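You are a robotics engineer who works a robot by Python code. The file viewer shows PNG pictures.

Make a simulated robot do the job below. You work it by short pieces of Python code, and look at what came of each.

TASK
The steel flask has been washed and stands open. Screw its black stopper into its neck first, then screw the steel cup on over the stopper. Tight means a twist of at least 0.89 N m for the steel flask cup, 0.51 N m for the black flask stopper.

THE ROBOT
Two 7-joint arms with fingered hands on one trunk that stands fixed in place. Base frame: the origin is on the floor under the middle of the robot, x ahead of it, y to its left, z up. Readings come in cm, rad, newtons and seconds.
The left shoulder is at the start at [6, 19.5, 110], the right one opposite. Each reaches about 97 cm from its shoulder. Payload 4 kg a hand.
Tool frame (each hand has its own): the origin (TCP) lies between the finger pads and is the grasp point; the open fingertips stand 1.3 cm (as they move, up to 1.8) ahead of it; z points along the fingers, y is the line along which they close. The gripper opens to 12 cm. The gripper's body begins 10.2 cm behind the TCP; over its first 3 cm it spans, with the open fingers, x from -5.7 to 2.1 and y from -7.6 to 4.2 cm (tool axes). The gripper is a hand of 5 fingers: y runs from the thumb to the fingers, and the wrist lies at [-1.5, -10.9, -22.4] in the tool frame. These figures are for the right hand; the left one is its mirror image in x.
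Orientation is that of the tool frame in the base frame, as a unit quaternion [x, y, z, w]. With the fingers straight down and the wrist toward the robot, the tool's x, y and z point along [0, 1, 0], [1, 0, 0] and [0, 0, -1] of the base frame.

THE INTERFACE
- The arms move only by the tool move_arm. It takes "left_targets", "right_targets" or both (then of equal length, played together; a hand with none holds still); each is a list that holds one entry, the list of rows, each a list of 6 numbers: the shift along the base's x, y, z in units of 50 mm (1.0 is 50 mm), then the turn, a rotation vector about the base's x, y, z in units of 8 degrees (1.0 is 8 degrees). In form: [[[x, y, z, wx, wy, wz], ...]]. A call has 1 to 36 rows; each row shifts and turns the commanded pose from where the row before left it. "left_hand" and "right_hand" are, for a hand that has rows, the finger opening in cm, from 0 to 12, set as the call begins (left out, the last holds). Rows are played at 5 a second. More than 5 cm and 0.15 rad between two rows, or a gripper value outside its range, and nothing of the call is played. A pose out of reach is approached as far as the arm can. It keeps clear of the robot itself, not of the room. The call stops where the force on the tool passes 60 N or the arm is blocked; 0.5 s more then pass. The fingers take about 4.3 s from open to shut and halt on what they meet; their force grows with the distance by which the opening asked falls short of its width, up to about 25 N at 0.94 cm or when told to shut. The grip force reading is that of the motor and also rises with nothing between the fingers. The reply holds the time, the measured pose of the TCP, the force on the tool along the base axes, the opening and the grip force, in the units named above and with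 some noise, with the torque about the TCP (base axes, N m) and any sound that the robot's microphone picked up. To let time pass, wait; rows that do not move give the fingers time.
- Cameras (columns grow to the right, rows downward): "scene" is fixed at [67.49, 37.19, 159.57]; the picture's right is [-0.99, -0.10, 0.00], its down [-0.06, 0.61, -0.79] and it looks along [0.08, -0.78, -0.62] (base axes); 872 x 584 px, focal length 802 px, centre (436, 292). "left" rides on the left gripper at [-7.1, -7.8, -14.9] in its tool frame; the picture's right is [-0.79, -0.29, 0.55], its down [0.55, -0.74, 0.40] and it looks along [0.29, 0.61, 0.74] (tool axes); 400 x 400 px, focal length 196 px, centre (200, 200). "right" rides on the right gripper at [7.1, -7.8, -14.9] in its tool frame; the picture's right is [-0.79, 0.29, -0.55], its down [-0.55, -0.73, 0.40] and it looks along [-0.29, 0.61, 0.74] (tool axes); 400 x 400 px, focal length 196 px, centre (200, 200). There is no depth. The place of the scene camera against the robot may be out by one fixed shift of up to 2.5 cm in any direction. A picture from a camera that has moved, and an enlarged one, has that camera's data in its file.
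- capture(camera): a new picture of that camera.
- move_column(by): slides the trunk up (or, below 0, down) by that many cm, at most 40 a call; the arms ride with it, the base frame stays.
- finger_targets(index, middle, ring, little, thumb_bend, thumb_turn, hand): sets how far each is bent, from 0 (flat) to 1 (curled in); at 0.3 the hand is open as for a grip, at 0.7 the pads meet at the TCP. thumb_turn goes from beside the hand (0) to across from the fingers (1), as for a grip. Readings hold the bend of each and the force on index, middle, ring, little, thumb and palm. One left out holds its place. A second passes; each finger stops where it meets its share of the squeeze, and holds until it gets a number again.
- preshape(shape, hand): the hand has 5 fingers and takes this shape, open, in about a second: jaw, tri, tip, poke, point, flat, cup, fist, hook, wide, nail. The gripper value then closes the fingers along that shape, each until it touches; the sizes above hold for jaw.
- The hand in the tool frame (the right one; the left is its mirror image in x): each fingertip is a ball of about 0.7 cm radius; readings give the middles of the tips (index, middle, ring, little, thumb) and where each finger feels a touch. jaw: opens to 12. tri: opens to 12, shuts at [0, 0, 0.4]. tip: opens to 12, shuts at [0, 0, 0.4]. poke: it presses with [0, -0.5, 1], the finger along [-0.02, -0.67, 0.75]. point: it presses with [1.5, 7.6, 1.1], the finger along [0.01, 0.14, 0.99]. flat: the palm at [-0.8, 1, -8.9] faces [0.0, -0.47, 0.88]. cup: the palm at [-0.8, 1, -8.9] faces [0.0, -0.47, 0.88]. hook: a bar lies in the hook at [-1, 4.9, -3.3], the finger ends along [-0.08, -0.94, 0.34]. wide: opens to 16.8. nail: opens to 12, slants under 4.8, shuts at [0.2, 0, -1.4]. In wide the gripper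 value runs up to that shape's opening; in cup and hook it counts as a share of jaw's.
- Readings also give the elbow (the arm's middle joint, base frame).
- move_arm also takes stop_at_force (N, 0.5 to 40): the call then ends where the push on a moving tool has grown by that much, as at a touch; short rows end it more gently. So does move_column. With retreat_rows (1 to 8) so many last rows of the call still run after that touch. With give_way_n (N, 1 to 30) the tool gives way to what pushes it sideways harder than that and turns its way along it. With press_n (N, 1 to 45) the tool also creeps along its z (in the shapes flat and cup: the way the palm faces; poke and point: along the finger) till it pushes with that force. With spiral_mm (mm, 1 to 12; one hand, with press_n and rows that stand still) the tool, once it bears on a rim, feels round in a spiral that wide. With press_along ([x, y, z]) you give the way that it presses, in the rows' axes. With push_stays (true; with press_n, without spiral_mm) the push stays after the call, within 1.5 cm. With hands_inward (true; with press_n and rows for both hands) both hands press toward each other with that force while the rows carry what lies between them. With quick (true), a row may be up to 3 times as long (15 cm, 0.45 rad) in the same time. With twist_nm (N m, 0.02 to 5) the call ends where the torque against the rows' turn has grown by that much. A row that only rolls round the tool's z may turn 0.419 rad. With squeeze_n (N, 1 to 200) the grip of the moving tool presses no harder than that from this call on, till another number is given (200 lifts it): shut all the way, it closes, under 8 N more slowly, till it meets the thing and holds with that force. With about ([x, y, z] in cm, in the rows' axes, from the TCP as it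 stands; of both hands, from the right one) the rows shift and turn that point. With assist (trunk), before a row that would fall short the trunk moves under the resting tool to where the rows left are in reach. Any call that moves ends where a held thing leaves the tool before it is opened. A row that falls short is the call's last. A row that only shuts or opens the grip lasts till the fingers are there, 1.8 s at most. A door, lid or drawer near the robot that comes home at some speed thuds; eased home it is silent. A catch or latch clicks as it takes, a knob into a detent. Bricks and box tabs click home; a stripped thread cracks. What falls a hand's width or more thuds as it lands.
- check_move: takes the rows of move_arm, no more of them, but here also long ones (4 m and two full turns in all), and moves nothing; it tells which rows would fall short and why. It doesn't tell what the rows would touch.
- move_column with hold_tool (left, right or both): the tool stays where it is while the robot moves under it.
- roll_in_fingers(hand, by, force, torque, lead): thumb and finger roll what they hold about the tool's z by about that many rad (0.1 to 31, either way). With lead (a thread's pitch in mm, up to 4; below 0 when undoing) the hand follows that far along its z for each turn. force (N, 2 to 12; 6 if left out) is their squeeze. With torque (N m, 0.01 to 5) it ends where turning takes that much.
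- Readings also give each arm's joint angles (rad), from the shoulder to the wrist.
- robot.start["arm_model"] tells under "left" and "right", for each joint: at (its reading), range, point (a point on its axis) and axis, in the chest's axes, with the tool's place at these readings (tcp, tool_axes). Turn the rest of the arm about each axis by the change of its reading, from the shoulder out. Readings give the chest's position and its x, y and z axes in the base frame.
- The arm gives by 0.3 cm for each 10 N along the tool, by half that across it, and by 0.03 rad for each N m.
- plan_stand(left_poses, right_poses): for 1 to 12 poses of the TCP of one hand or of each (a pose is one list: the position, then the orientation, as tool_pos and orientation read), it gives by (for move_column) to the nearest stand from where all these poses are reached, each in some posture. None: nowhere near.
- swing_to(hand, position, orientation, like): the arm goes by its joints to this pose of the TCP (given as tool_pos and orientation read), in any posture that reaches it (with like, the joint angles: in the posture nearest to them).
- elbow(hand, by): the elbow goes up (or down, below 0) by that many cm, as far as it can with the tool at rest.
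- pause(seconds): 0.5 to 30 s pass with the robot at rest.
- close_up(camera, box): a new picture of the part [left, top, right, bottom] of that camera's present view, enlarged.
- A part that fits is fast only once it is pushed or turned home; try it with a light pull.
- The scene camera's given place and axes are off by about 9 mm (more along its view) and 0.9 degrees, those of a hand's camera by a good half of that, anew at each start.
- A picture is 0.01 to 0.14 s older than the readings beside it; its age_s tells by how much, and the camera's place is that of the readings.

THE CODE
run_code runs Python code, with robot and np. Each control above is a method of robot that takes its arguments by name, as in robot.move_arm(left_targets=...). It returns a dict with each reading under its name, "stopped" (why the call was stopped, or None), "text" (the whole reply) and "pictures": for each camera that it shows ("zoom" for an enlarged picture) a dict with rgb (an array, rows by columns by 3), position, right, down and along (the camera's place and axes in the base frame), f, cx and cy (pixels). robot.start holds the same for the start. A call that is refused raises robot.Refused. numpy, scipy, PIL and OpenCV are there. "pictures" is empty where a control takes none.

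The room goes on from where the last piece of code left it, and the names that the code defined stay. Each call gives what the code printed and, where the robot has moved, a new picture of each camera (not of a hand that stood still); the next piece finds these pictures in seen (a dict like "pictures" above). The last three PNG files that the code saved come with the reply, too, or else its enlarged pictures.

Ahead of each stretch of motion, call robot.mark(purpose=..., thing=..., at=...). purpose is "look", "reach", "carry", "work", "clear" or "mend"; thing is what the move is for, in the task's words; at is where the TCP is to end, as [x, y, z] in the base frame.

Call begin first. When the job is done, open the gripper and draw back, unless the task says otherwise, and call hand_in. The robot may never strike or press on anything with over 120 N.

Request:
begin()

```text
The code runs in /workdir/runs/start0.
t: 0.0
left_tool_pos: [59.35, 4.79, 121.32]
left_orientation: [0.707, 0.707, 0.001, 0.0]
left_wrist_force: [0.4, -0.8, 0.2]
left_ft_torque: [-0.02, -0.01, 0.03]
left_finger_gap: 11.98
left_grip_force: 0.0
left_shape: jaw
left_bend: [0.3, 0.3, 0.3, 0.3, 0.3, 0.97]
left_finger forces: [0.0, 0.1, 0.1, 0.0, 0.1, 0.0]
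left_fingertips: [[-0.56, 6.65, 0.55], [1.14, 6.68, 0.42], [2.78, 6.78, 0.01], [4.31, 6.92, -1.82], [-0.04, -6.66, 0.22]]
left_joint angles: [-0.244, 0.264, 0.428, 1.728, -0.916, 0.99, 0.977]
left_elbow: [17.62, 26.65, 142.65]
right_tool_pos: [52.24, -38.13, 119.41]
right_orientation: [0.707, 0.707, -0.001, -0.001]
right_wrist_force: [-0.5, -0.5, 0.6]
right_ft_torque: [0.01, -0.05, 0.01]
right_finger_gap: 11.96
right_grip_force: 0.0
right_shape: jaw
right_bend: [0.3, 0.3, 0.3, 0.3, 0.3, 0.97]
right_finger forces: [0.1, 0.0, 0.1, 0.1, 0.0, 0.1]
right_fingertips: [[0.58, 6.67, 0.51], [-1.05, 6.75, 0.47], [-2.76, 6.78, 0.0], [-4.29, 6.87, -1.78], [-0.01, -6.73, 0.16]]
right_joint angles: [0.127, -0.112, 0.068, 1.808, -0.335, 0.785, -0.017]
right_elbow: [6.05, -31.35, 143.38]
trunk travel left (down, up): [-52.2, 6.8]
chest position: [0.22, -0.11, 110.03]
chest axes: [[1.0, -0.0002, -0.0014], [0.0002, 1.0, 0.0006], [0.0014, -0.0006, 1.0]]
at 0 s; pictures: scene, right, left
```

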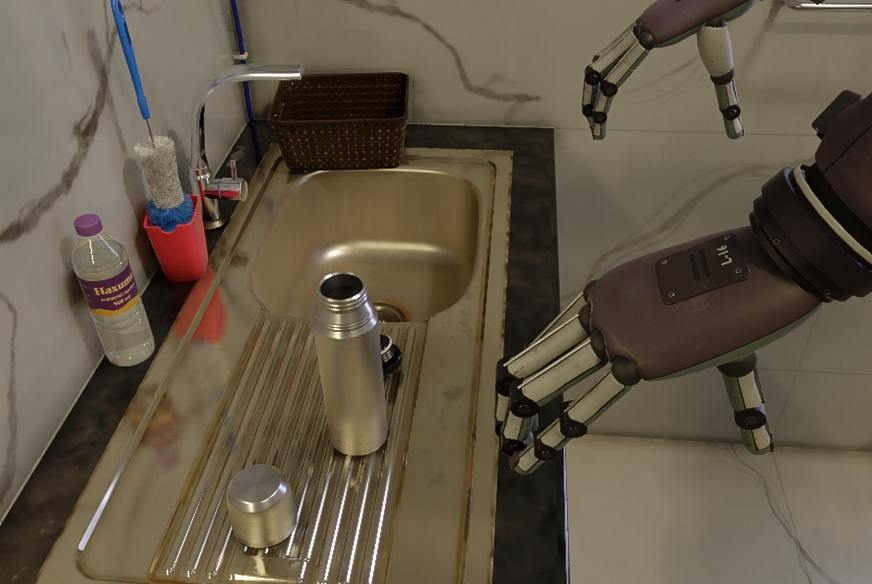

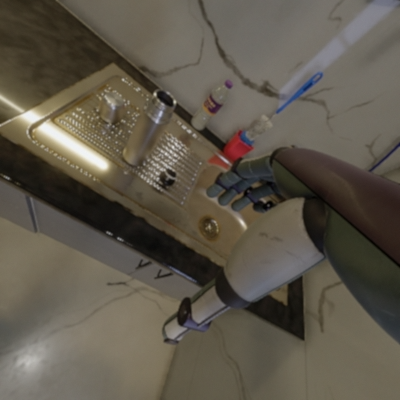

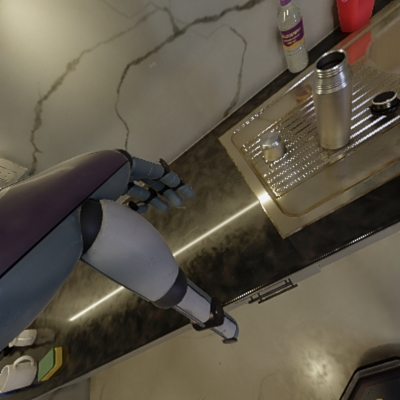

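```python
from PIL import Image
import json
print(robot.start.keys())
for k,v in robot.start['pictures'].items():
    print(k,{a:b for a,b in v.items() if a!='rgb'})
print(robot.start['arm_model'])
P0=robot.start['pictures']
z1=robot.close_up(camera='scene',box=[200,250,460,570])
z2=robot.close_up(camera='left',box=[250,30,400,180])
z3=robot.close_up(camera='right',box=[80,70,200,200])
for z in (z1,z2,z3):
    v=z['pictures']['zoom'];print(v['rgb'].shape,{a:b for a,b in v.items() if a!='rgb'})
```

```text
dict_keys(['stopped', 'text', 't', 'left_tool_pos', 'left_orientation', 'left_wrist_force', 'left_ft_torque', 'left_finger_gap', 'left_grip_force', 'left_shape', 'left_bend', 'left_finger forces', 'left_fingertips', 'left_joint angles', 'left_elbow', 'right_tool_pos', 'right_orientation', 'right_wrist_force', 'right_ft_torque', 'right_finger_gap', 'right_grip_force', 'right_shape', 'right_bend', 'right_finger forces', 'right_fingertips', 'right_joint angles', 'right_elbow', 'trunk travel left (down, up)', 'chest position', 'chest axes', 'pictures', 'arm_model'])
scene {'position': array([ 67.49,  37.19, 159.57]), 'right': array([-0.9947, -0.103 ,  0.    ]), 'down': array([-0.0635,  0.6131, -0.7874]), 'along': array([ 0.0811, -0.7833, -0.6164]), 'f': 802.3, 'cx': 436.0, 'cy': 292.0, 'age_s': 0.043}
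right {'position': array([ 44.49, -31.18, 134.39]), 'right': array([ 0.2929, -0.785 ,  0.5459]), 'down': array([-0.7353, -0.5499, -0.3963]), 'along': array([ 0.6113, -0.2854, -0.7382]), 'f': 195.6, 'cx': 200.0, 'cy': 200.0, 'age_s': 0.038}
left {'position': array([ 51.65,  -2.32, 136.26]), 'right': array([-0.2905, -0.7845, -0.5479]), 'down': array([-0.736 ,  0.5492, -0.3961]), 'along': array([ 0.6116,  0.2881, -0.7369]), 'f': 195.6, 'cx': 200.0, 'cy': 200.0, 'age_s': 0.018}
{'left': {'at': [-0.24487, 0.26302, 0.42673, 1.72857, -0.9156, 0.9896, 0.97808], 'range': [[-2.25147, 2.25147], [-1.46608, 2.05949], [-2.56563, 2.56563], [0.03491, 2.56563], [-2.86234, 2.86234], [-2.00713, 2.00713], [-3.00197, 3.00197]], 'point': [[5.87, 13.82, -15.58], [5.85, 19.53, 0.02], [8.5, 22.41, 9.84], [17.52, 26.65, 32.71], [26.86, 19.43, 34.4], [48.08, 6.38, 33.89], [52.3, 6.37, 28.31]], 'axis': [[-0.0013, 0.3435, 0.9392], [0.243, 0.9111, -0.3329], [-0.2509, -0.2725, -0.9289], [0.6091, 0.7014, -0.3703], [-0.7036, 0.6933, 0.1559], [0.6614, 0.5587, 0.5005], [-0.6035, 0.0002, 0.7974]], 'slides': [False, False, False, False, False, False, False], 'tcp': [58.99, 4.87, 11.55], 'tool_axes': [[0.0, 1.0, -0.0002], [1.0, 0.0, 0.0021], [0.0021, -0.0002, -1.0]]}, 'right': {'at': [0.12671, -0.11153, 0.06789, 1.80834, -0.33441, 0.7854, -0.01798], 'range': [[-2.25147, 2.25147], [-1.46608, 2.05949], [-2.56563, 2.56563], [0.03491, 2.56563], [-2.86234, 2.86234], [-2.00713, 2.00713], [-3.00197, 3.00197]], 'point': [[5.87, -13.71, -15.57], [5.85, -19.4, 0.05], [4.67, -22.85, 9.97], [5.65, -31.26, 33.43], [17.33, -32.69, 35.39], [41.06, -39.49, 32.02], [45.28, -39.49, 26.44]], 'axis': [[0.0013, 0.3423, -0.9396], [0.126, 0.932, 0.3398], [-0.1117, -0.327, 0.9384], [0.0587, 0.9405, 0.3347], [0.9904, -0.0129, -0.1374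], [0.0145, 0.9998, 0.0102], [0.6032, -0.0006, -0.7976]], 'slides': [False, False, False, False, False, False, False], 'tcp': [51.96, -38.0, 9.67], 'tool_axes': [[0.0002, 1.0, -0.0006], [1.0, -0.0002, 0.0018], [0.0018, -0.0006, -1.0]]}}
(584, 872, 3) {'position': array([ 67.49,  37.19, 159.57]), 'right': array([-0.9947, -0.103 ,  0.    ]), 'down': array([-0.0635,  0.6131, -0.7874]), 'along': array([ 0.0811, -0.7833, -0.6164]), 'f': 1464.1, 'cx': 629.5, 'cy': 76.7, 'age_s': 0.043}
(400, 400, 3) {'position': array([ 51.65,  -2.32, 136.26]), 'right': array([-0.2905, -0.7845, -0.5479]), 'down': array([-0.736 ,  0.5492, -0.3961]), 'along': array([ 0.6116,  0.2881, -0.7369]), 'f': 521.7, 'cx': -133.3, 'cy': 453.3, 'age_s': 0.018}
(400, 400, 3) {'position': array([ 44.49, -31.18, 134.39]), 'right': array([ 0.2929, -0.785 ,  0.5459]), 'down': array([-0.7353, -0.5499, -0.3963]), 'along': array([ 0.6113, -0.2854, -0.7382]), 'f': 601.9, 'cx': 384.6, 'cy': 400.0, 'age_s': 0.038}
at 0 s; pictures: 002_zoom.png, 003_zoom.png, 004_zoom.png
```

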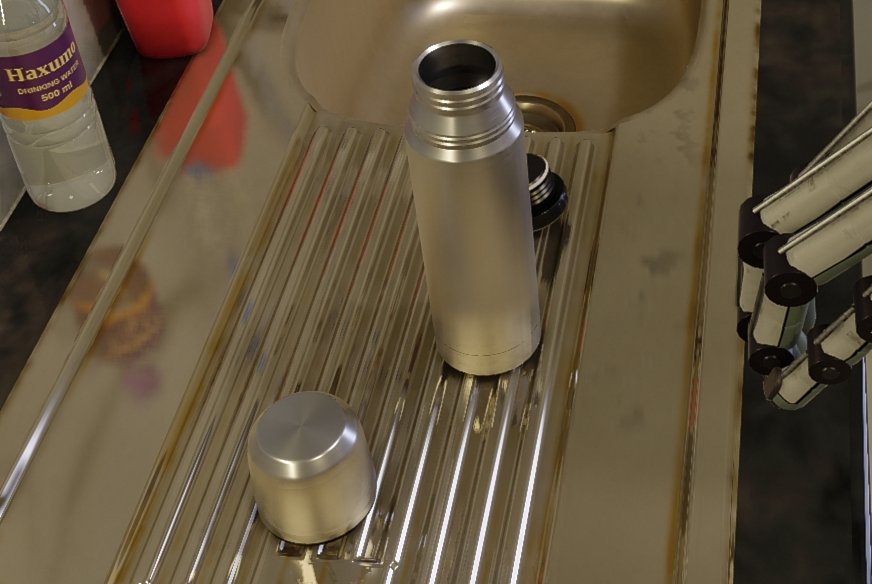

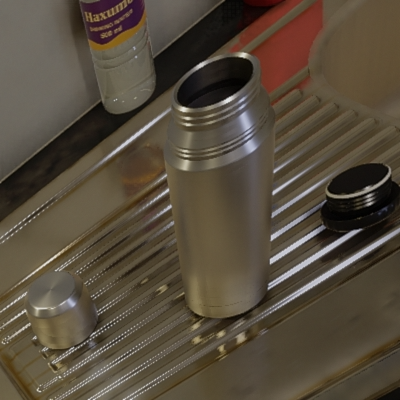

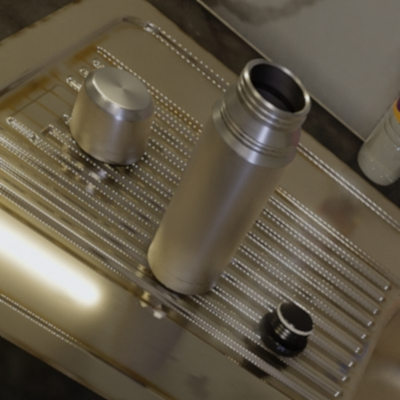

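```python
def zoom(cam,box,name=None,scale=1):
    z=robot.close_up(camera=cam,box=box)['pictures']['zoom']
    if name:
        im=Image.fromarray(z['rgb'].astype(np.uint8))
        im=im.resize((im.width*scale,im.height*scale),Image.LANCZOS)
        im.save(name)
    return z
za=zoom('scene',[350,320,430,385],'a.png')
zb=zoom('left',[360,80,400,120],'b.png',2)
zc=zoom('right',[155,160,190,195],'c.png',2)
for v in (za,zb,zc): print({a:b for a,b in v.items() if a in('f','cx','cy')})
```

```text
{'f': 7208.0, 'cx': 849.3, 'cy': -251.6}
{'f': 1956.2, 'cx': -1600.0, 'cy': 1200.0}
{'f': 2235.7, 'cx': 514.3, 'cy': 457.1}
at 0 s; pictures: a.png, b.png, c.png
```

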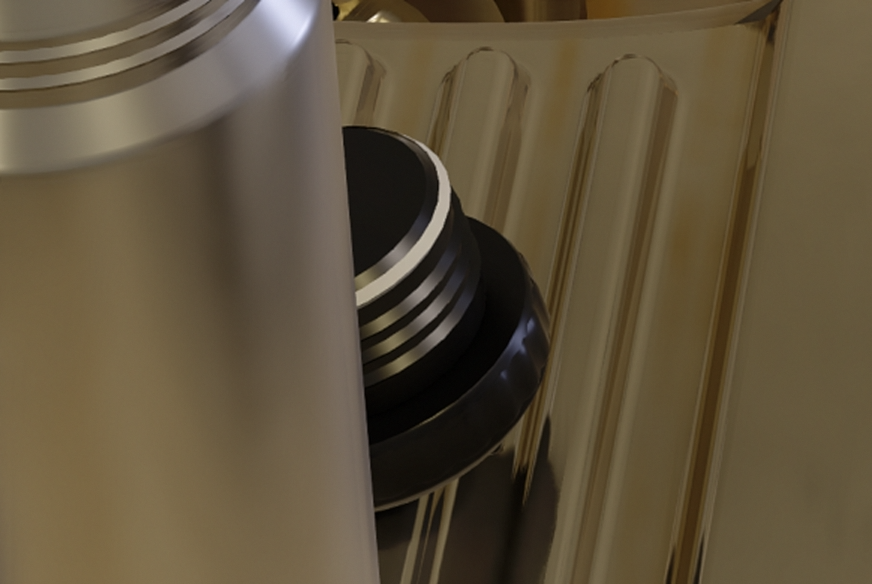

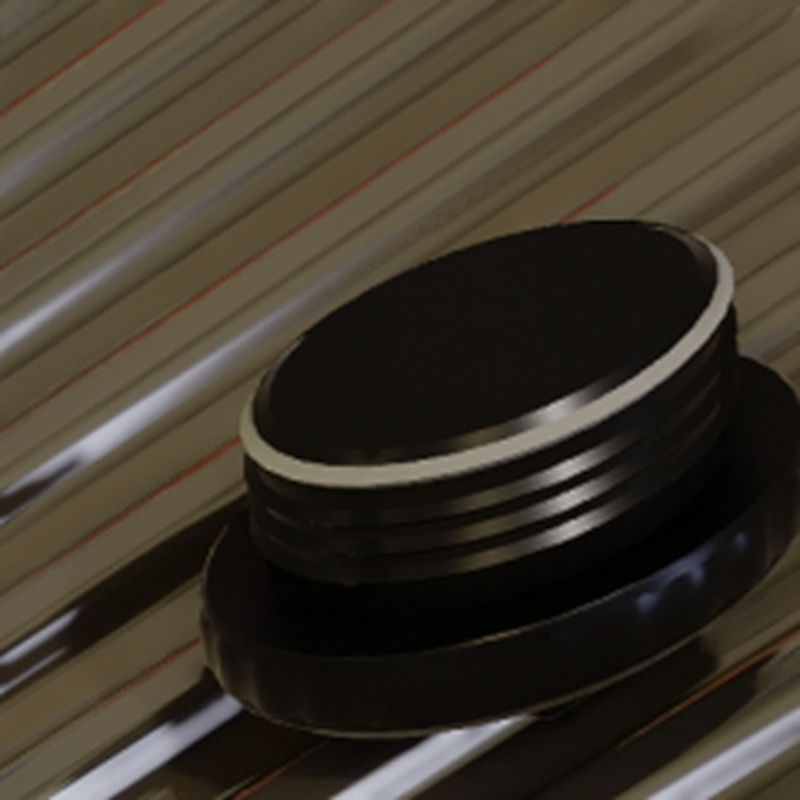

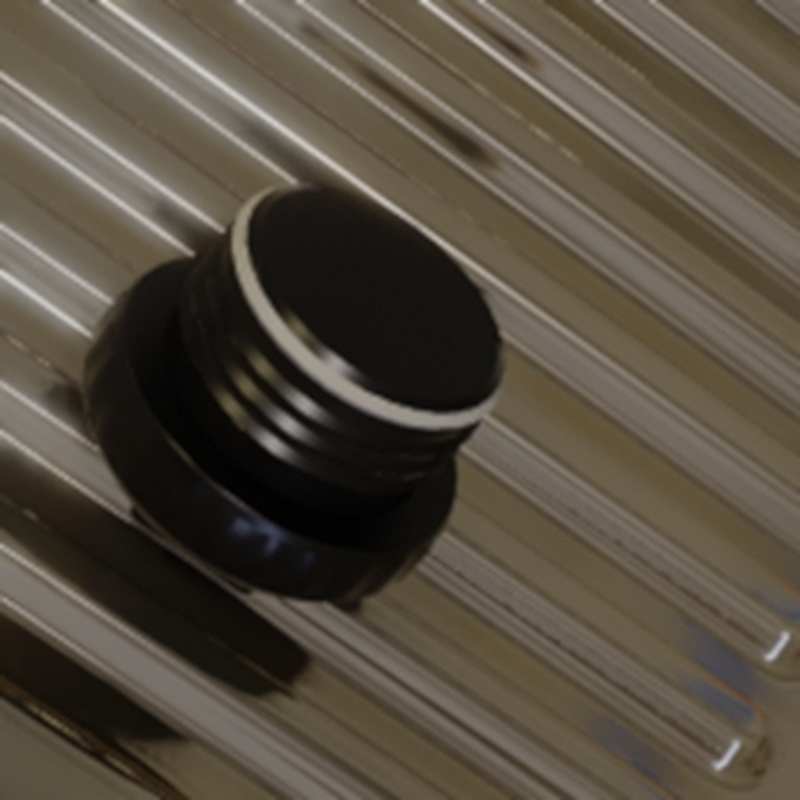

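```python
zs1=zoom('scene',[290,260,400,345],'a.png')
zl1=zoom('left',[305,45,360,100],'b.png',2)
zr1=zoom('right',[140,85,185,130],'c.png',2)
for v in (zs1,zl1,zr1): print({a:b for a,b in v.items() if a in('f','cx','cy')})
```

```text
{'f': 5512.0, 'cx': 1061.2, 'cy': 219.9}
{'f': 1422.7, 'cx': -763.6, 'cy': 1127.3}
{'f': 1738.9, 'cx': 533.3, 'cy': 1022.2}
at 0 s; pictures: a.png, b.png, c.png
```

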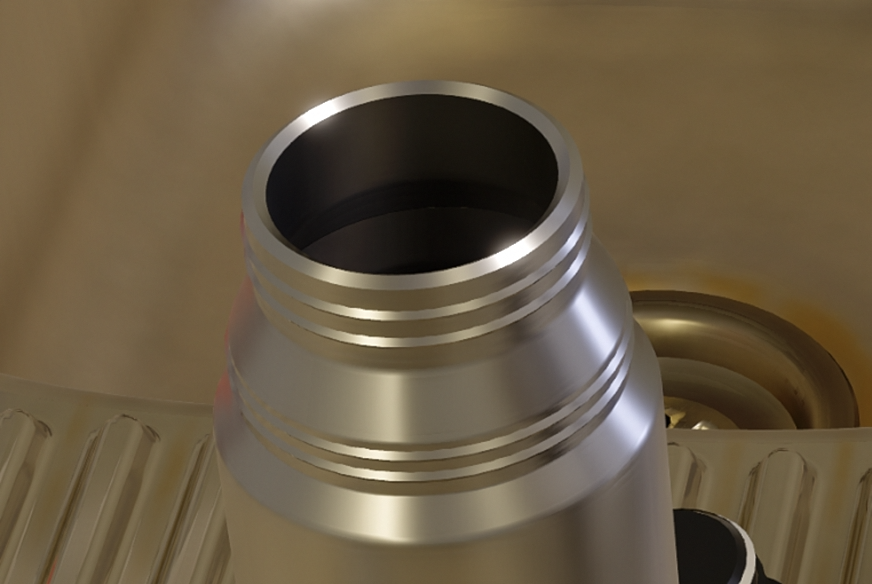

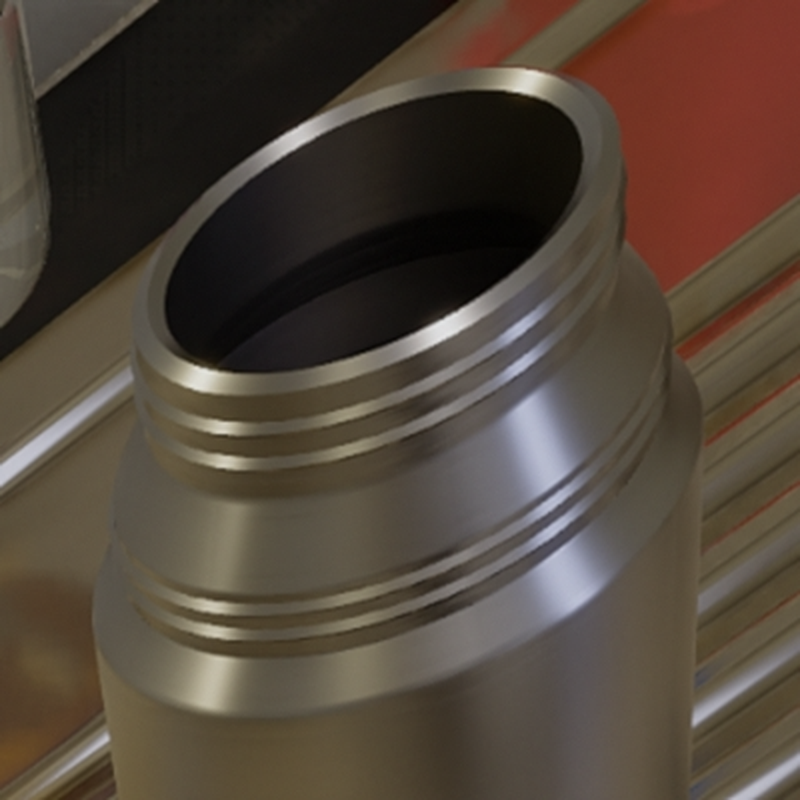

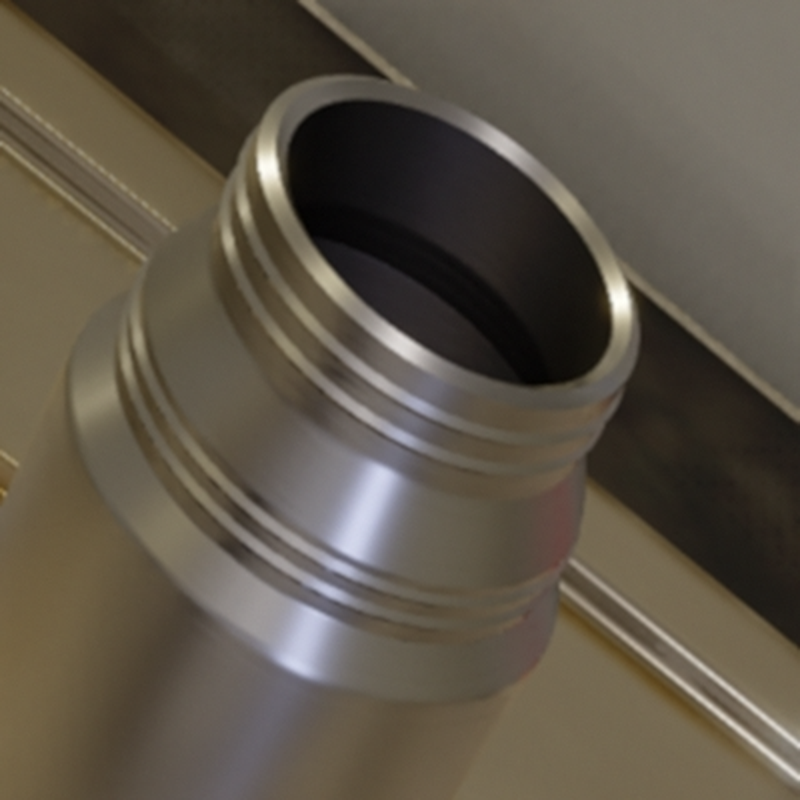

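```python
zs2=zoom('scene',[200,455,325,555],'a.png')
zl2=zoom('left',[253,126,293,166],'b.png',2)
zr2=zoom('right',[96,87,136,127],'c.png',2)
for v in (zs2,zl2,zr2): print({a:b for a,b in v.items() if a in('f','cx','cy')})
```

```text
{'f': 4685.2, 'cx': 1449.2, 'cy': -951.9}
{'f': 1956.2, 'cx': -530.0, 'cy': 740.0}
{'f': 1956.2, 'cx': 1040.0, 'cy': 1130.0}
at 0 s; pictures: a.png, b.png, c.png
```

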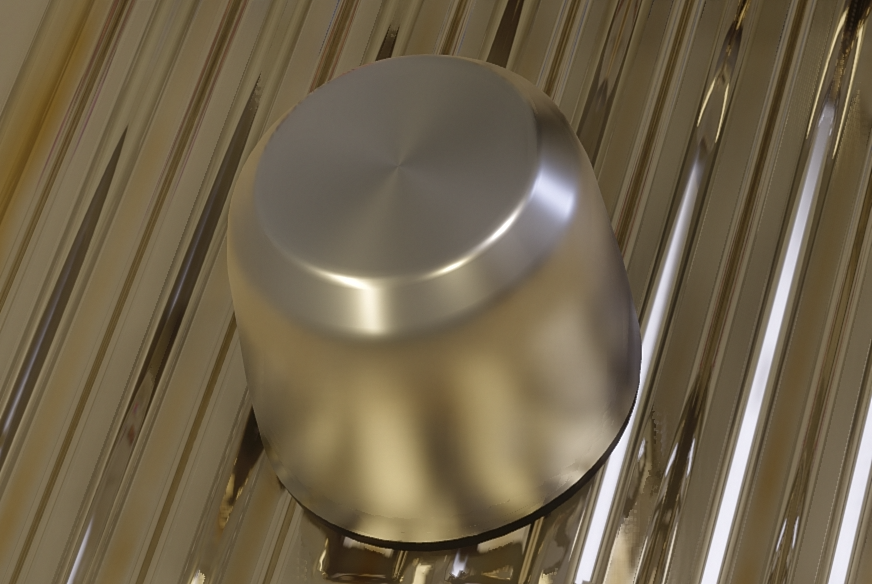

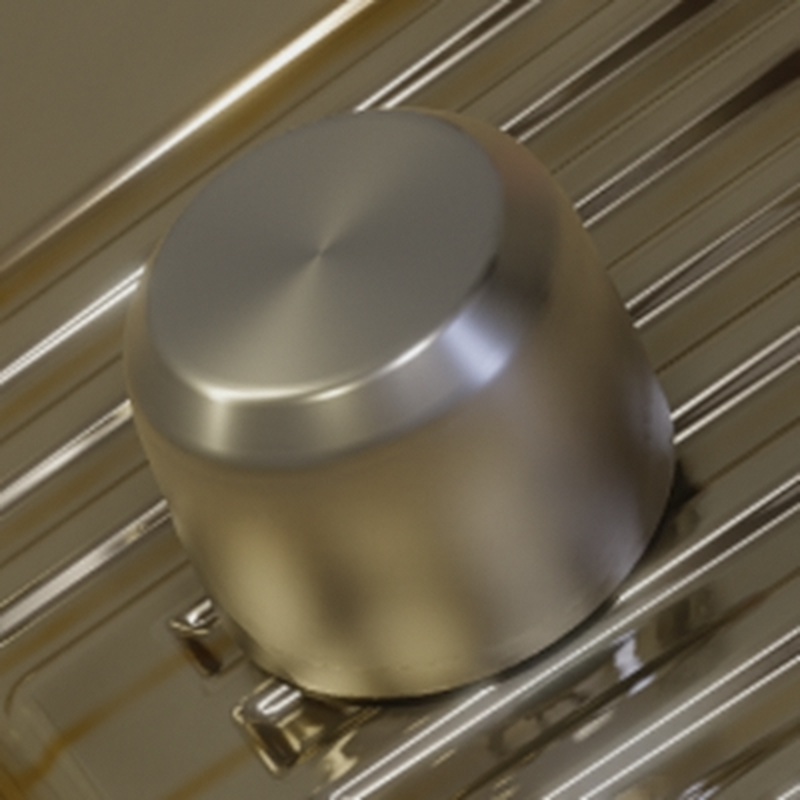

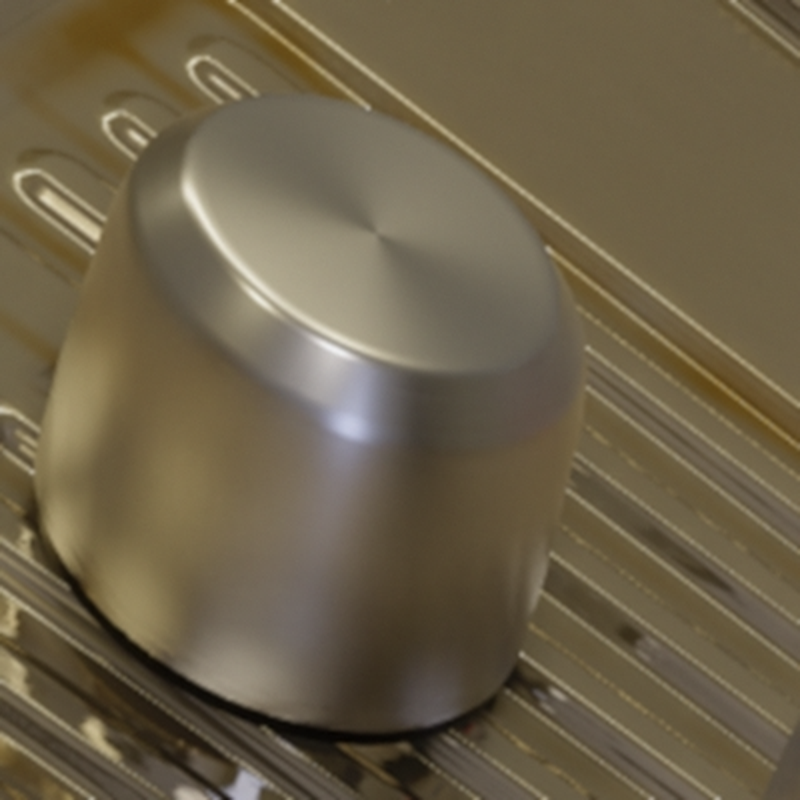

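```python
from scipy.optimize import least_squares
from scipy.spatial.transform import Rotation as Rot
np.set_printoptions(precision=3,suppress=True)
def ray(c,u,v):
    d=np.array(c['along'])+np.array(c['right'])*(u-c['cx'])/c['f']+np.array(c['down'])*(v-c['cy'])/c['f']
    return np.array(c['position'],float),d/np.linalg.norm(d)
def proj(c,p):
    q=np.atleast_2d(p)-np.array(c['position'])
    z=q@np.array(c['along'])
    return np.stack([c['cx']+c['f']*(q@np.array(c['right']))/z,c['cy']+c['f']*(q@np.array(c['down']))/z],-1)
def tri(rs):
    A=np.zeros((3,3));b=np.zeros(3)
    for o,d in rs:
        M=np.eye(3)-np.outer(d,d);A+=M;b+=M@o
    p=np.linalg.solve(A,b)
    return p,[np.linalg.norm(np.cross(p-o,d)) for o,d in rs]
def onz(c,u,v,z):
    o,d=ray(c,u,v);return o+d*(z-o[2])/d[2]
cupr=[ray(zs2,399,166),ray(zl2,321/2,254/2),ray(zr2,378/2,234/2)]
print(tri(cupr),tri(cupr[1:]))
fr=[ray(zs1,412,184),ray(zl1,374/2,232/2),ray(zr1,449/2,242/2)]
print(tri(fr),tri(fr[1:]))
sr=[ray(zb,487/2,342/2),ray(zc,373/2,298/2)]
print(tri(sr))
```

```text
(array([ 91.096, -12.243,  93.325]), [np.float64(0.900871408173072), np.float64(1.3344893081379745), np.float64(0.7175497542567301)]) (array([ 94.145, -11.569,  90.05 ]), [np.float64(0.07225763694438712), np.float64(0.07225763694439145)])
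(array([ 83.678, -25.048, 108.73 ]), [np.float64(1.3829035978448552), np.float64(1.4177702977805478), np.float64(0.6139964067301719)]) (array([ 85.798, -25.042, 106.59 ]), [np.float64(0.11546291794621848), np.float64(0.11546291794621674)])
(array([ 85.632, -36.979,  87.387]), [np.float64(0.06085875665333499), np.float64(0.060858756653331424)])
at 0 s; pictures: none, as the robot has not moved
```

```python
from PIL import ImageDraw
S=robot.start
def pose(r,h): return np.array(r[h+'_tool_pos'],float),Rot.from_quat(r[h+'_orientation']).as_matrix()
def tips(r,h):
    p,R=pose(r,h);return p+np.array(r[h+'_fingertips'])@R.T
def overlay(c,pts,name,scale=1,rad=None,lines=()):
    im=Image.fromarray(c['rgb'].astype(np.uint8)); im=im.resize((im.width*scale,im.height*scale),Image.LANCZOS)
    d=ImageDraw.Draw(im)
    for p in pts:
        u,v=proj(c,p)[0]*scale
        z=(p-c['position'])@c['along']
        r=3 if rad is None else rad*c['f']/z*scale
        d.ellipse([u-r,v-r,u+r,v+r],outline=(0,255,0))
    for L in lines:
        uv=proj(c,L)*scale
        d.line([tuple(x) for x in uv],fill=(255,0,0),width=1)
    im.save(name)
zt1=zoom('scene',[480,350,800,500]); overlay(zt1,tips(S,'left'),'a.png',1,0.7)
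zt2=zoom('scene',[570,40,760,160]); overlay(zt2,tips(S,'right'),'b.png',1,0.7)
zt3=zoom('left',[90,140,300,350]); overlay(zt3,tips(S,'left'),'c.png',2,0.7)
```

```text
at 0 s; pictures: a.png, b.png, c.png
```

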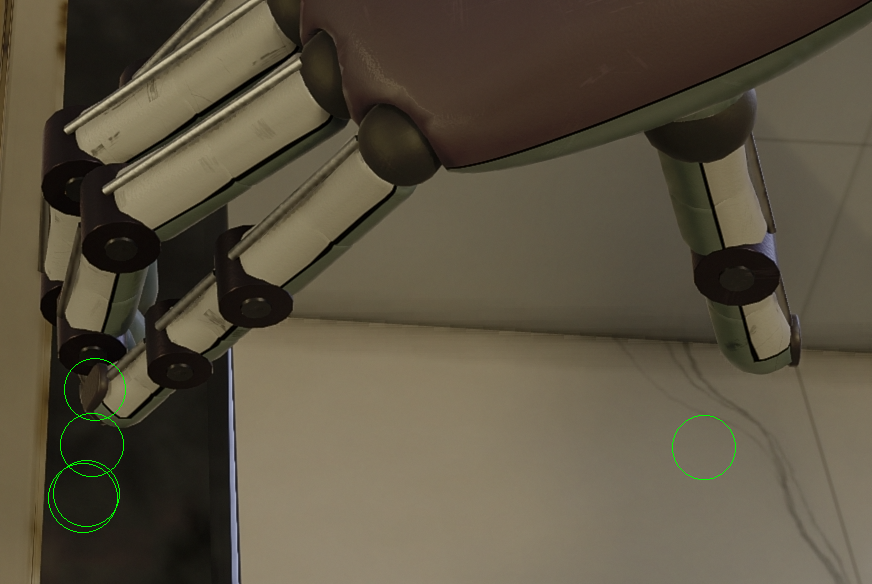

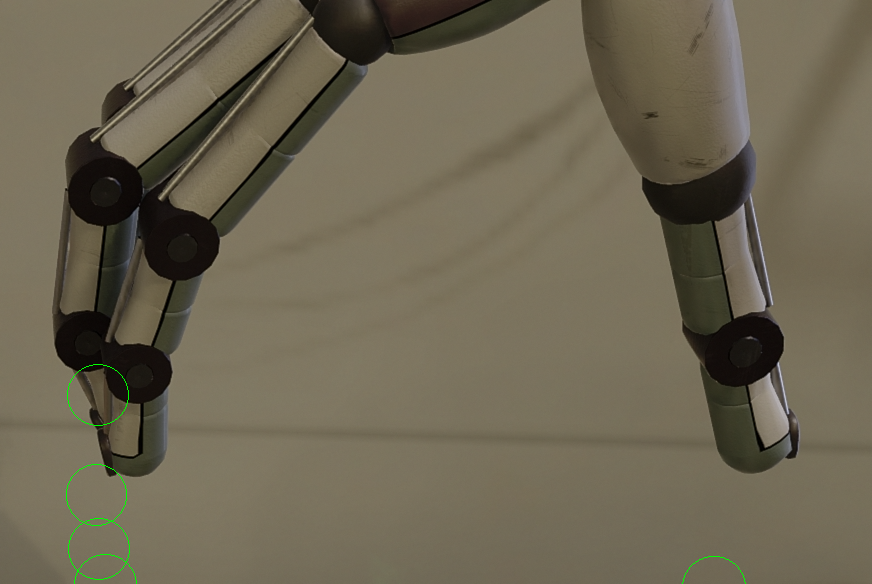

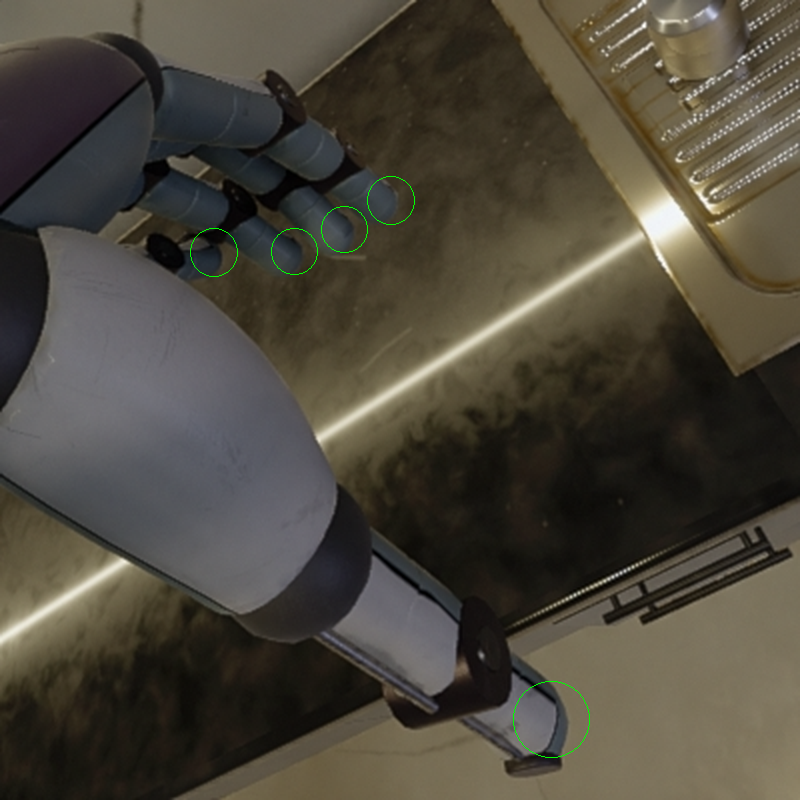

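```python
def pair(ims,name):
    W=sum(i.width for i in ims);H=max(i.height for i in ims)
    o=Image.new('RGB',(W,H));x=0
    for i in ims:o.paste(i,(x,0));x+=i.width
    o.save(name)
def bright(c,g=0.6):
    d=dict(c);d['rgb']=(255*(c['rgb']/255.)**g);return d
zlf=zoom('left',[135,165,205,235]);zlt=zoom('left',[205,300,255,350])
zrf=zoom('right',[195,165,265,235]);zrt=zoom('right',[150,305,200,355])
overlay(bright(zlf),tips(S,'left'),'/tmp/1.png',2,0.7);overlay(bright(zlt),tips(S,'left'),'/tmp/2.png',2,0.7)
overlay(bright(zrf),tips(S,'right'),'/tmp/3.png',2,0.7);overlay(bright(zrt),tips(S,'right'),'/tmp/4.png',2,0.7)
pair([Image.open('/tmp/1.png'),Image.open('/tmp/2.png')],'a.png')
pair([Image.open('/tmp/3.png'),Image.open('/tmp/4.png')],'b.png')
```

```text
at 0 s; pictures: 4.png, a.png, b.png
```

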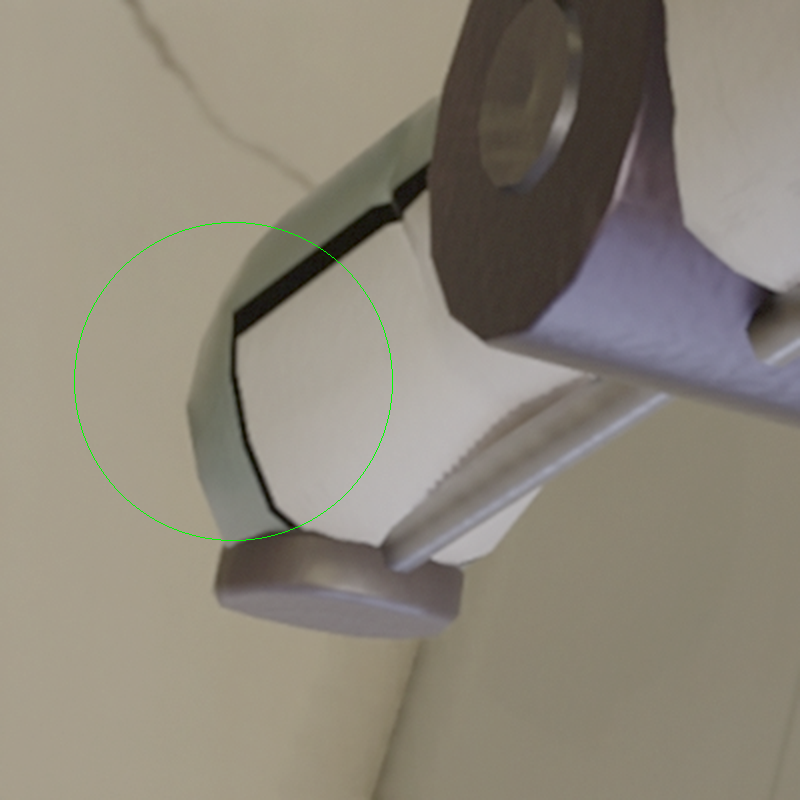

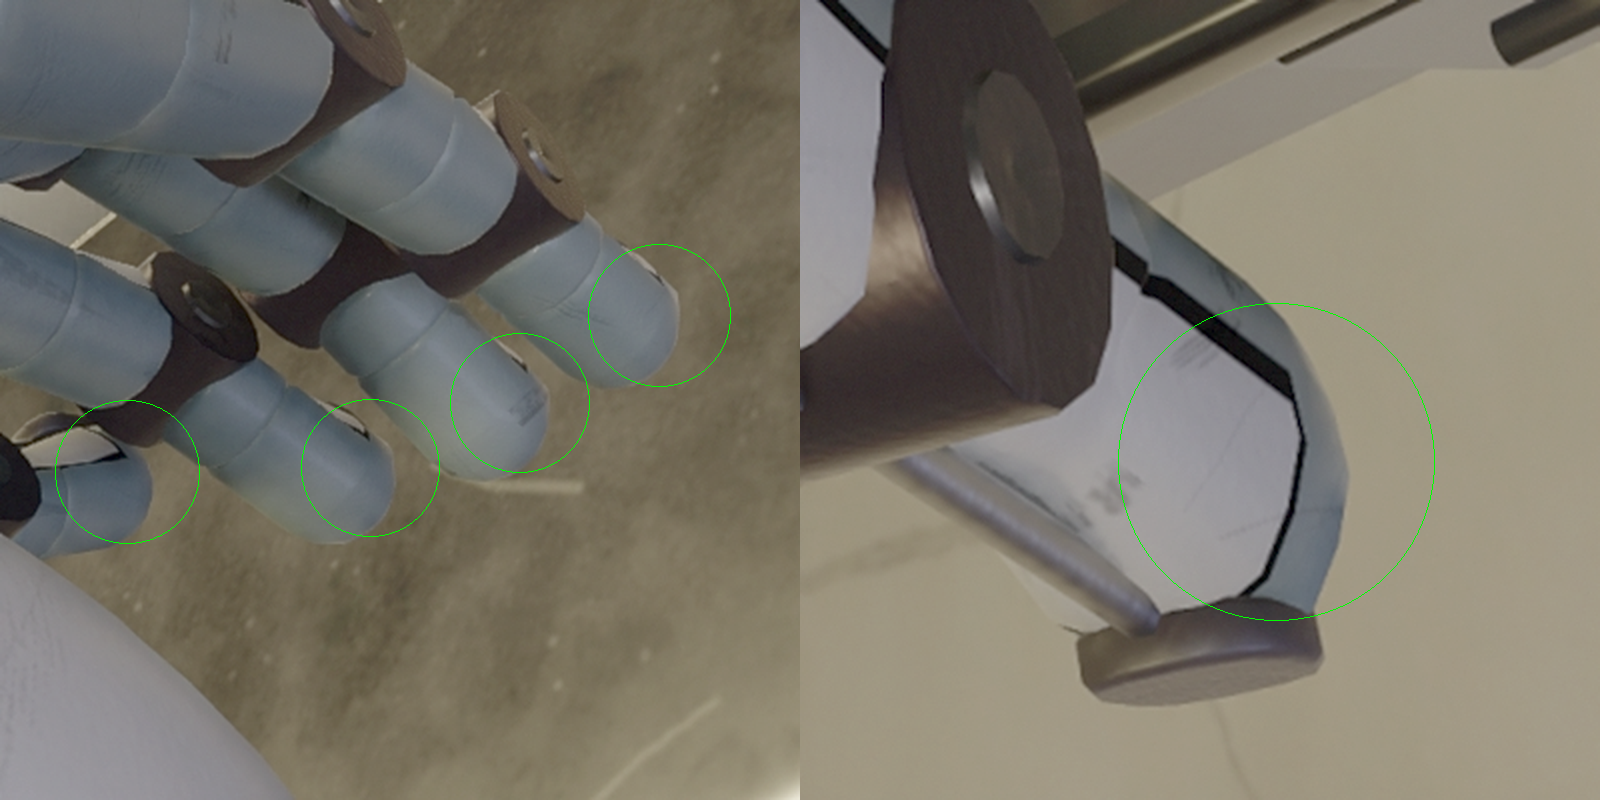

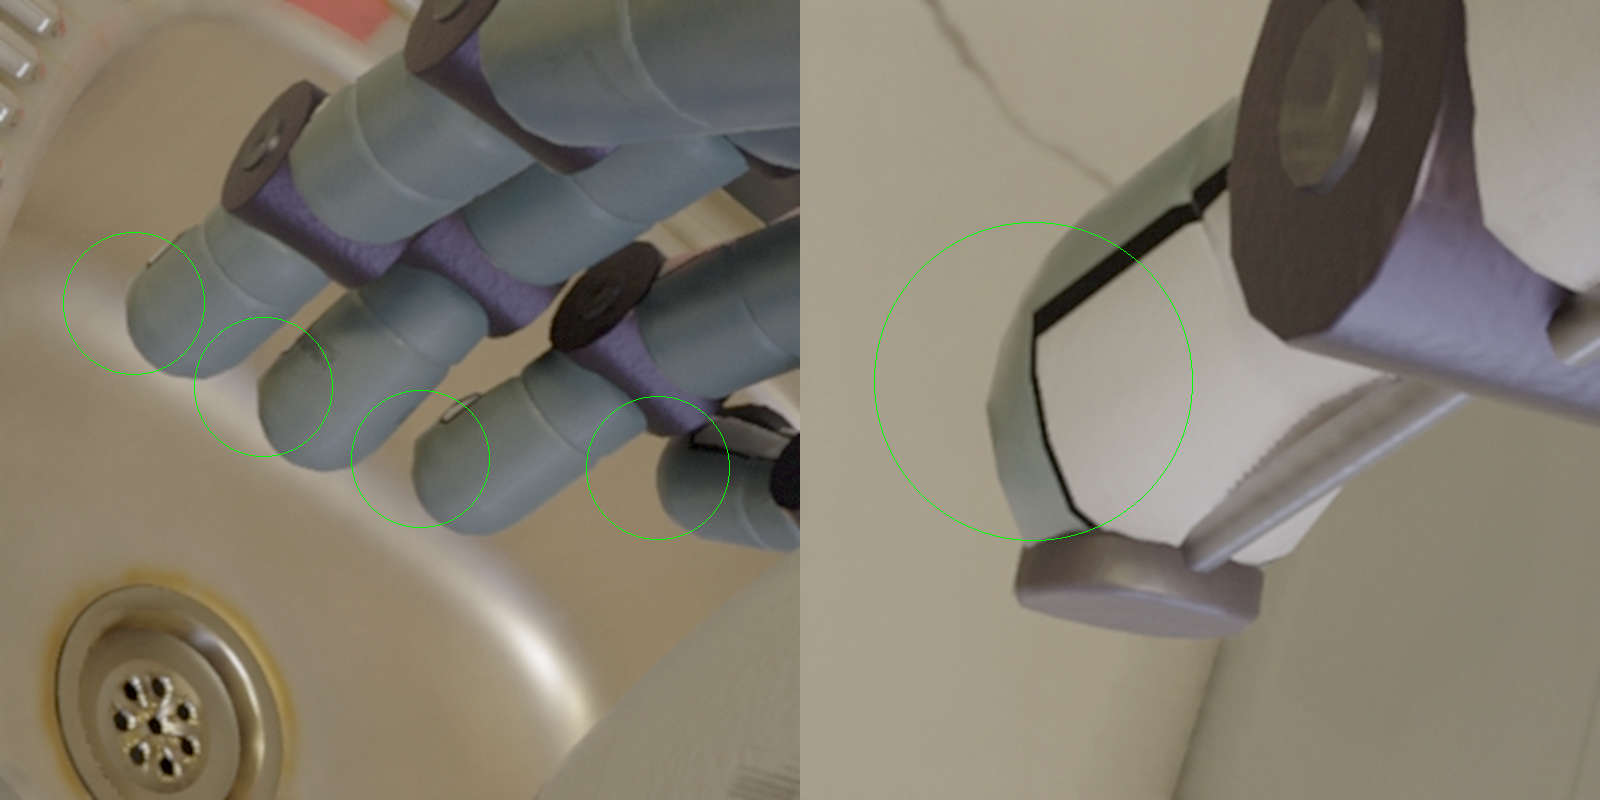

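```python
AM=S['arm_model']
CH=np.array(S['chest position']);CA=np.array(S['chest axes']).T
def fk(h,q,dz=0,full=False):
    m=AM[h];R=np.eye(3);t=np.zeros(3);pts=[];axs=[]
    for i in range(7):
        a=np.array(m['axis'][i]);p=np.array(m['point'][i])
        pts.append(R@p+t);axs.append(R@a)
        Ri=Rot.from_rotvec(a/np.linalg.norm(a)*(q[i]-m['at'][i])).as_matrix()
        t=t+R@(p-Ri@p);R=R@Ri
    c=CH+[0,0,dz]
    P=CA@(R@np.array(m['tcp'])+t)+c;RR=CA@R@np.array(m['tool_axes']).T
    if full:return P,RR,np.array(pts)@CA.T+c,np.array(axs)@CA.T
    return P,RR
for h in('left','right'):
    print(fk(h,S[h+'_joint angles'],full=True))
    for q4 in (0.035,0.3,0.6,1.0):
        q=list(S[h+'_joint angles']);q[3]=q4
        P,RR,pts,ax=fk(h,q,full=True);print(q4,np.linalg.norm(pts[5]-pts[1]),np.linalg.norm(P-pts[5]))
def Q(R):return list(Rot.from_matrix(R).as_quat())
Rdown=np.array([[0,1,0],[1,0,0],[0,0,-1.]])
def Rz(d):return Rot.from_euler('z',d,degrees=True).as_matrix()
def Ry(d):return Rot.from_euler('y',d,degrees=True).as_matrix()
def Rx(d):return Rot.from_euler('x',d,degrees=True).as_matrix()
for nm,p in (('stopper',[85.4,-37,87]),('flasktop',[85.5,-25,109]),('cup',[94,-11.6,88])):
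    for yaw in (-40,0,40):
        r=robot.plan_stand(right_poses=[p+Q(Rz(yaw)@Rdown)]);print(nm,yaw,r['text'])
```

```text
(array([ 59.239,   4.725, 121.482]), array([[ 0.001,  1.   ,  0.   ],
       [ 1.   , -0.001,  0.001],
       [ 0.001,  0.   , -1.   ]]), array([[  6.071,  13.718,  94.45 ],
       [  6.074,  19.419, 110.054],
       [  8.749,  22.291, 119.869],
       [ 17.824,  26.512, 142.721],
       [ 27.162,  19.285, 144.392],
       [ 48.371,   6.219, 143.843],
       [ 52.581,   6.211, 138.256]]), array([[ 0.   ,  0.343,  0.939],
       [ 0.242,  0.911, -0.333],
       [-0.253, -0.272, -0.928],
       [ 0.609,  0.701, -0.371],
       [-0.703,  0.694,  0.157],
       [ 0.663,  0.558,  0.5  ],
       [-0.602, -0.   ,  0.798]]))
0.035 71.11194895915311 24.907527720864564
0.3 71.99308364832049 24.907529349007262
0.6 71.47250963613934 24.907530566761583
1.0 68.29719781123134 24.907531358420172
(array([ 52.193, -38.154, 119.646]), array([[ 0.002,  1.   ,  0.001],
       [ 1.   , -0.002, -0.   ],
       [-0.   ,  0.001, -1.   ]]), array([[  6.065, -13.812,  94.444],
       [  6.066, -19.511, 110.06 ],
       [  4.895, -22.966, 119.98 ],
       [  5.894, -31.389, 143.434],
       [ 17.575, -32.827, 145.385],
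       [ 41.298, -39.641, 141.999],
       [ 45.517, -39.644, 136.417]]), array([[ 0.   ,  0.343, -0.939],
       [ 0.127,  0.932,  0.34 ],
       [-0.111, -0.327,  0.938],
       [ 0.06 ,  0.94 ,  0.335],
       [ 0.99 , -0.013, -0.138],
       [ 0.015,  1.   ,  0.01 ],
       [ 0.603, -0.001, -0.798]]))
0.035 71.05110517625903 24.910922343408632
0.3 71.54169131910898 24.910923317837973
0.6 70.5951666699024 24.91092309891983
1.0 66.89522573425036 24.910921496066322
stopper -40 by: None
stopper 0 by: None
stopper 40 by: None
flasktop -40 by: None
flasktop 0 by: None
flasktop 40 by: None
cup -40 by: None
cup 0 by: None
cup 40 by: None
at 0 s; pictures: scene
```

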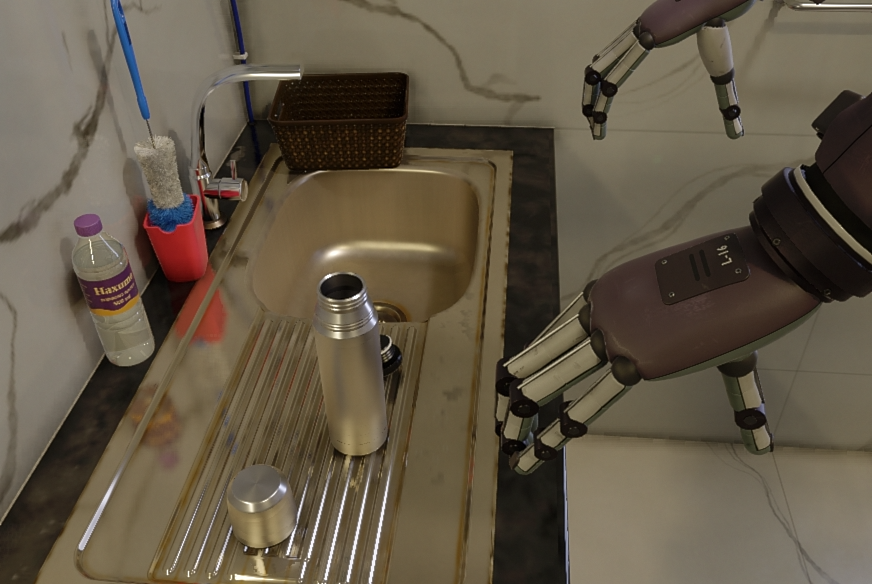

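```python
def sheet(items,name,cols=3,size=500,g=0.7):
    # items: (cam, u,v, half) -> contact sheet, returns cams with f,cx,cy in sheet coordinates
    out=[];rows=(len(items)+cols-1)//cols
    o=Image.new('RGB',(cols*size,rows*size))
    for i,(cam,u,v,hf) in enumerate(items):
        W,H=(872,584) if cam=='scene' else (400,400)
        u=min(max(u,hf),W-hf);v=min(max(v,hf),H-hf)
        z=zoom(cam,[u-hf,v-hf,u+hf,v+hf])
        a=(255*(z['rgb']/255.)**g).astype(np.uint8);h,w=a.shape[:2];x0=(w-h)//2
        im=Image.fromarray(a[:,x0:x0+h]).resize((size,size),Image.LANCZOS);s=size/h
        ox,oy=(i%cols)*size,(i//cols)*size
        o.paste(im,(ox,oy))
        c=dict(z);c['f']=z['f']*s;c['cx']=(z['cx']-x0)*s+ox;c['cy']=z['cy']*s+oy;c['name']=cam
        out.append(c)
    o.save(name)
    for c in out:c['rgb']=np.array(o)
    return out
sh1=sheet([('left',283,238,17),('right',10,130,17),('left',218,138,17),('right',113,63,17),('scene',513,150,40),('right',287,305,20)],'a.png')
sh2=sheet([('scene',87,223,40),('right',228,84,17),('left',285,5,17),('scene',553,128,40),('right',303,338,17),('scene',300,72,40)],'b.png')
sh3=sheet([('scene',400,320,45),('right',200,215,25),('scene',270,320,45),('right',215,165,20),('left',365,55,25),('right',180,198,17)],'c.png')
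```

```text
at 0 s; pictures: a.png, b.png, c.png
```

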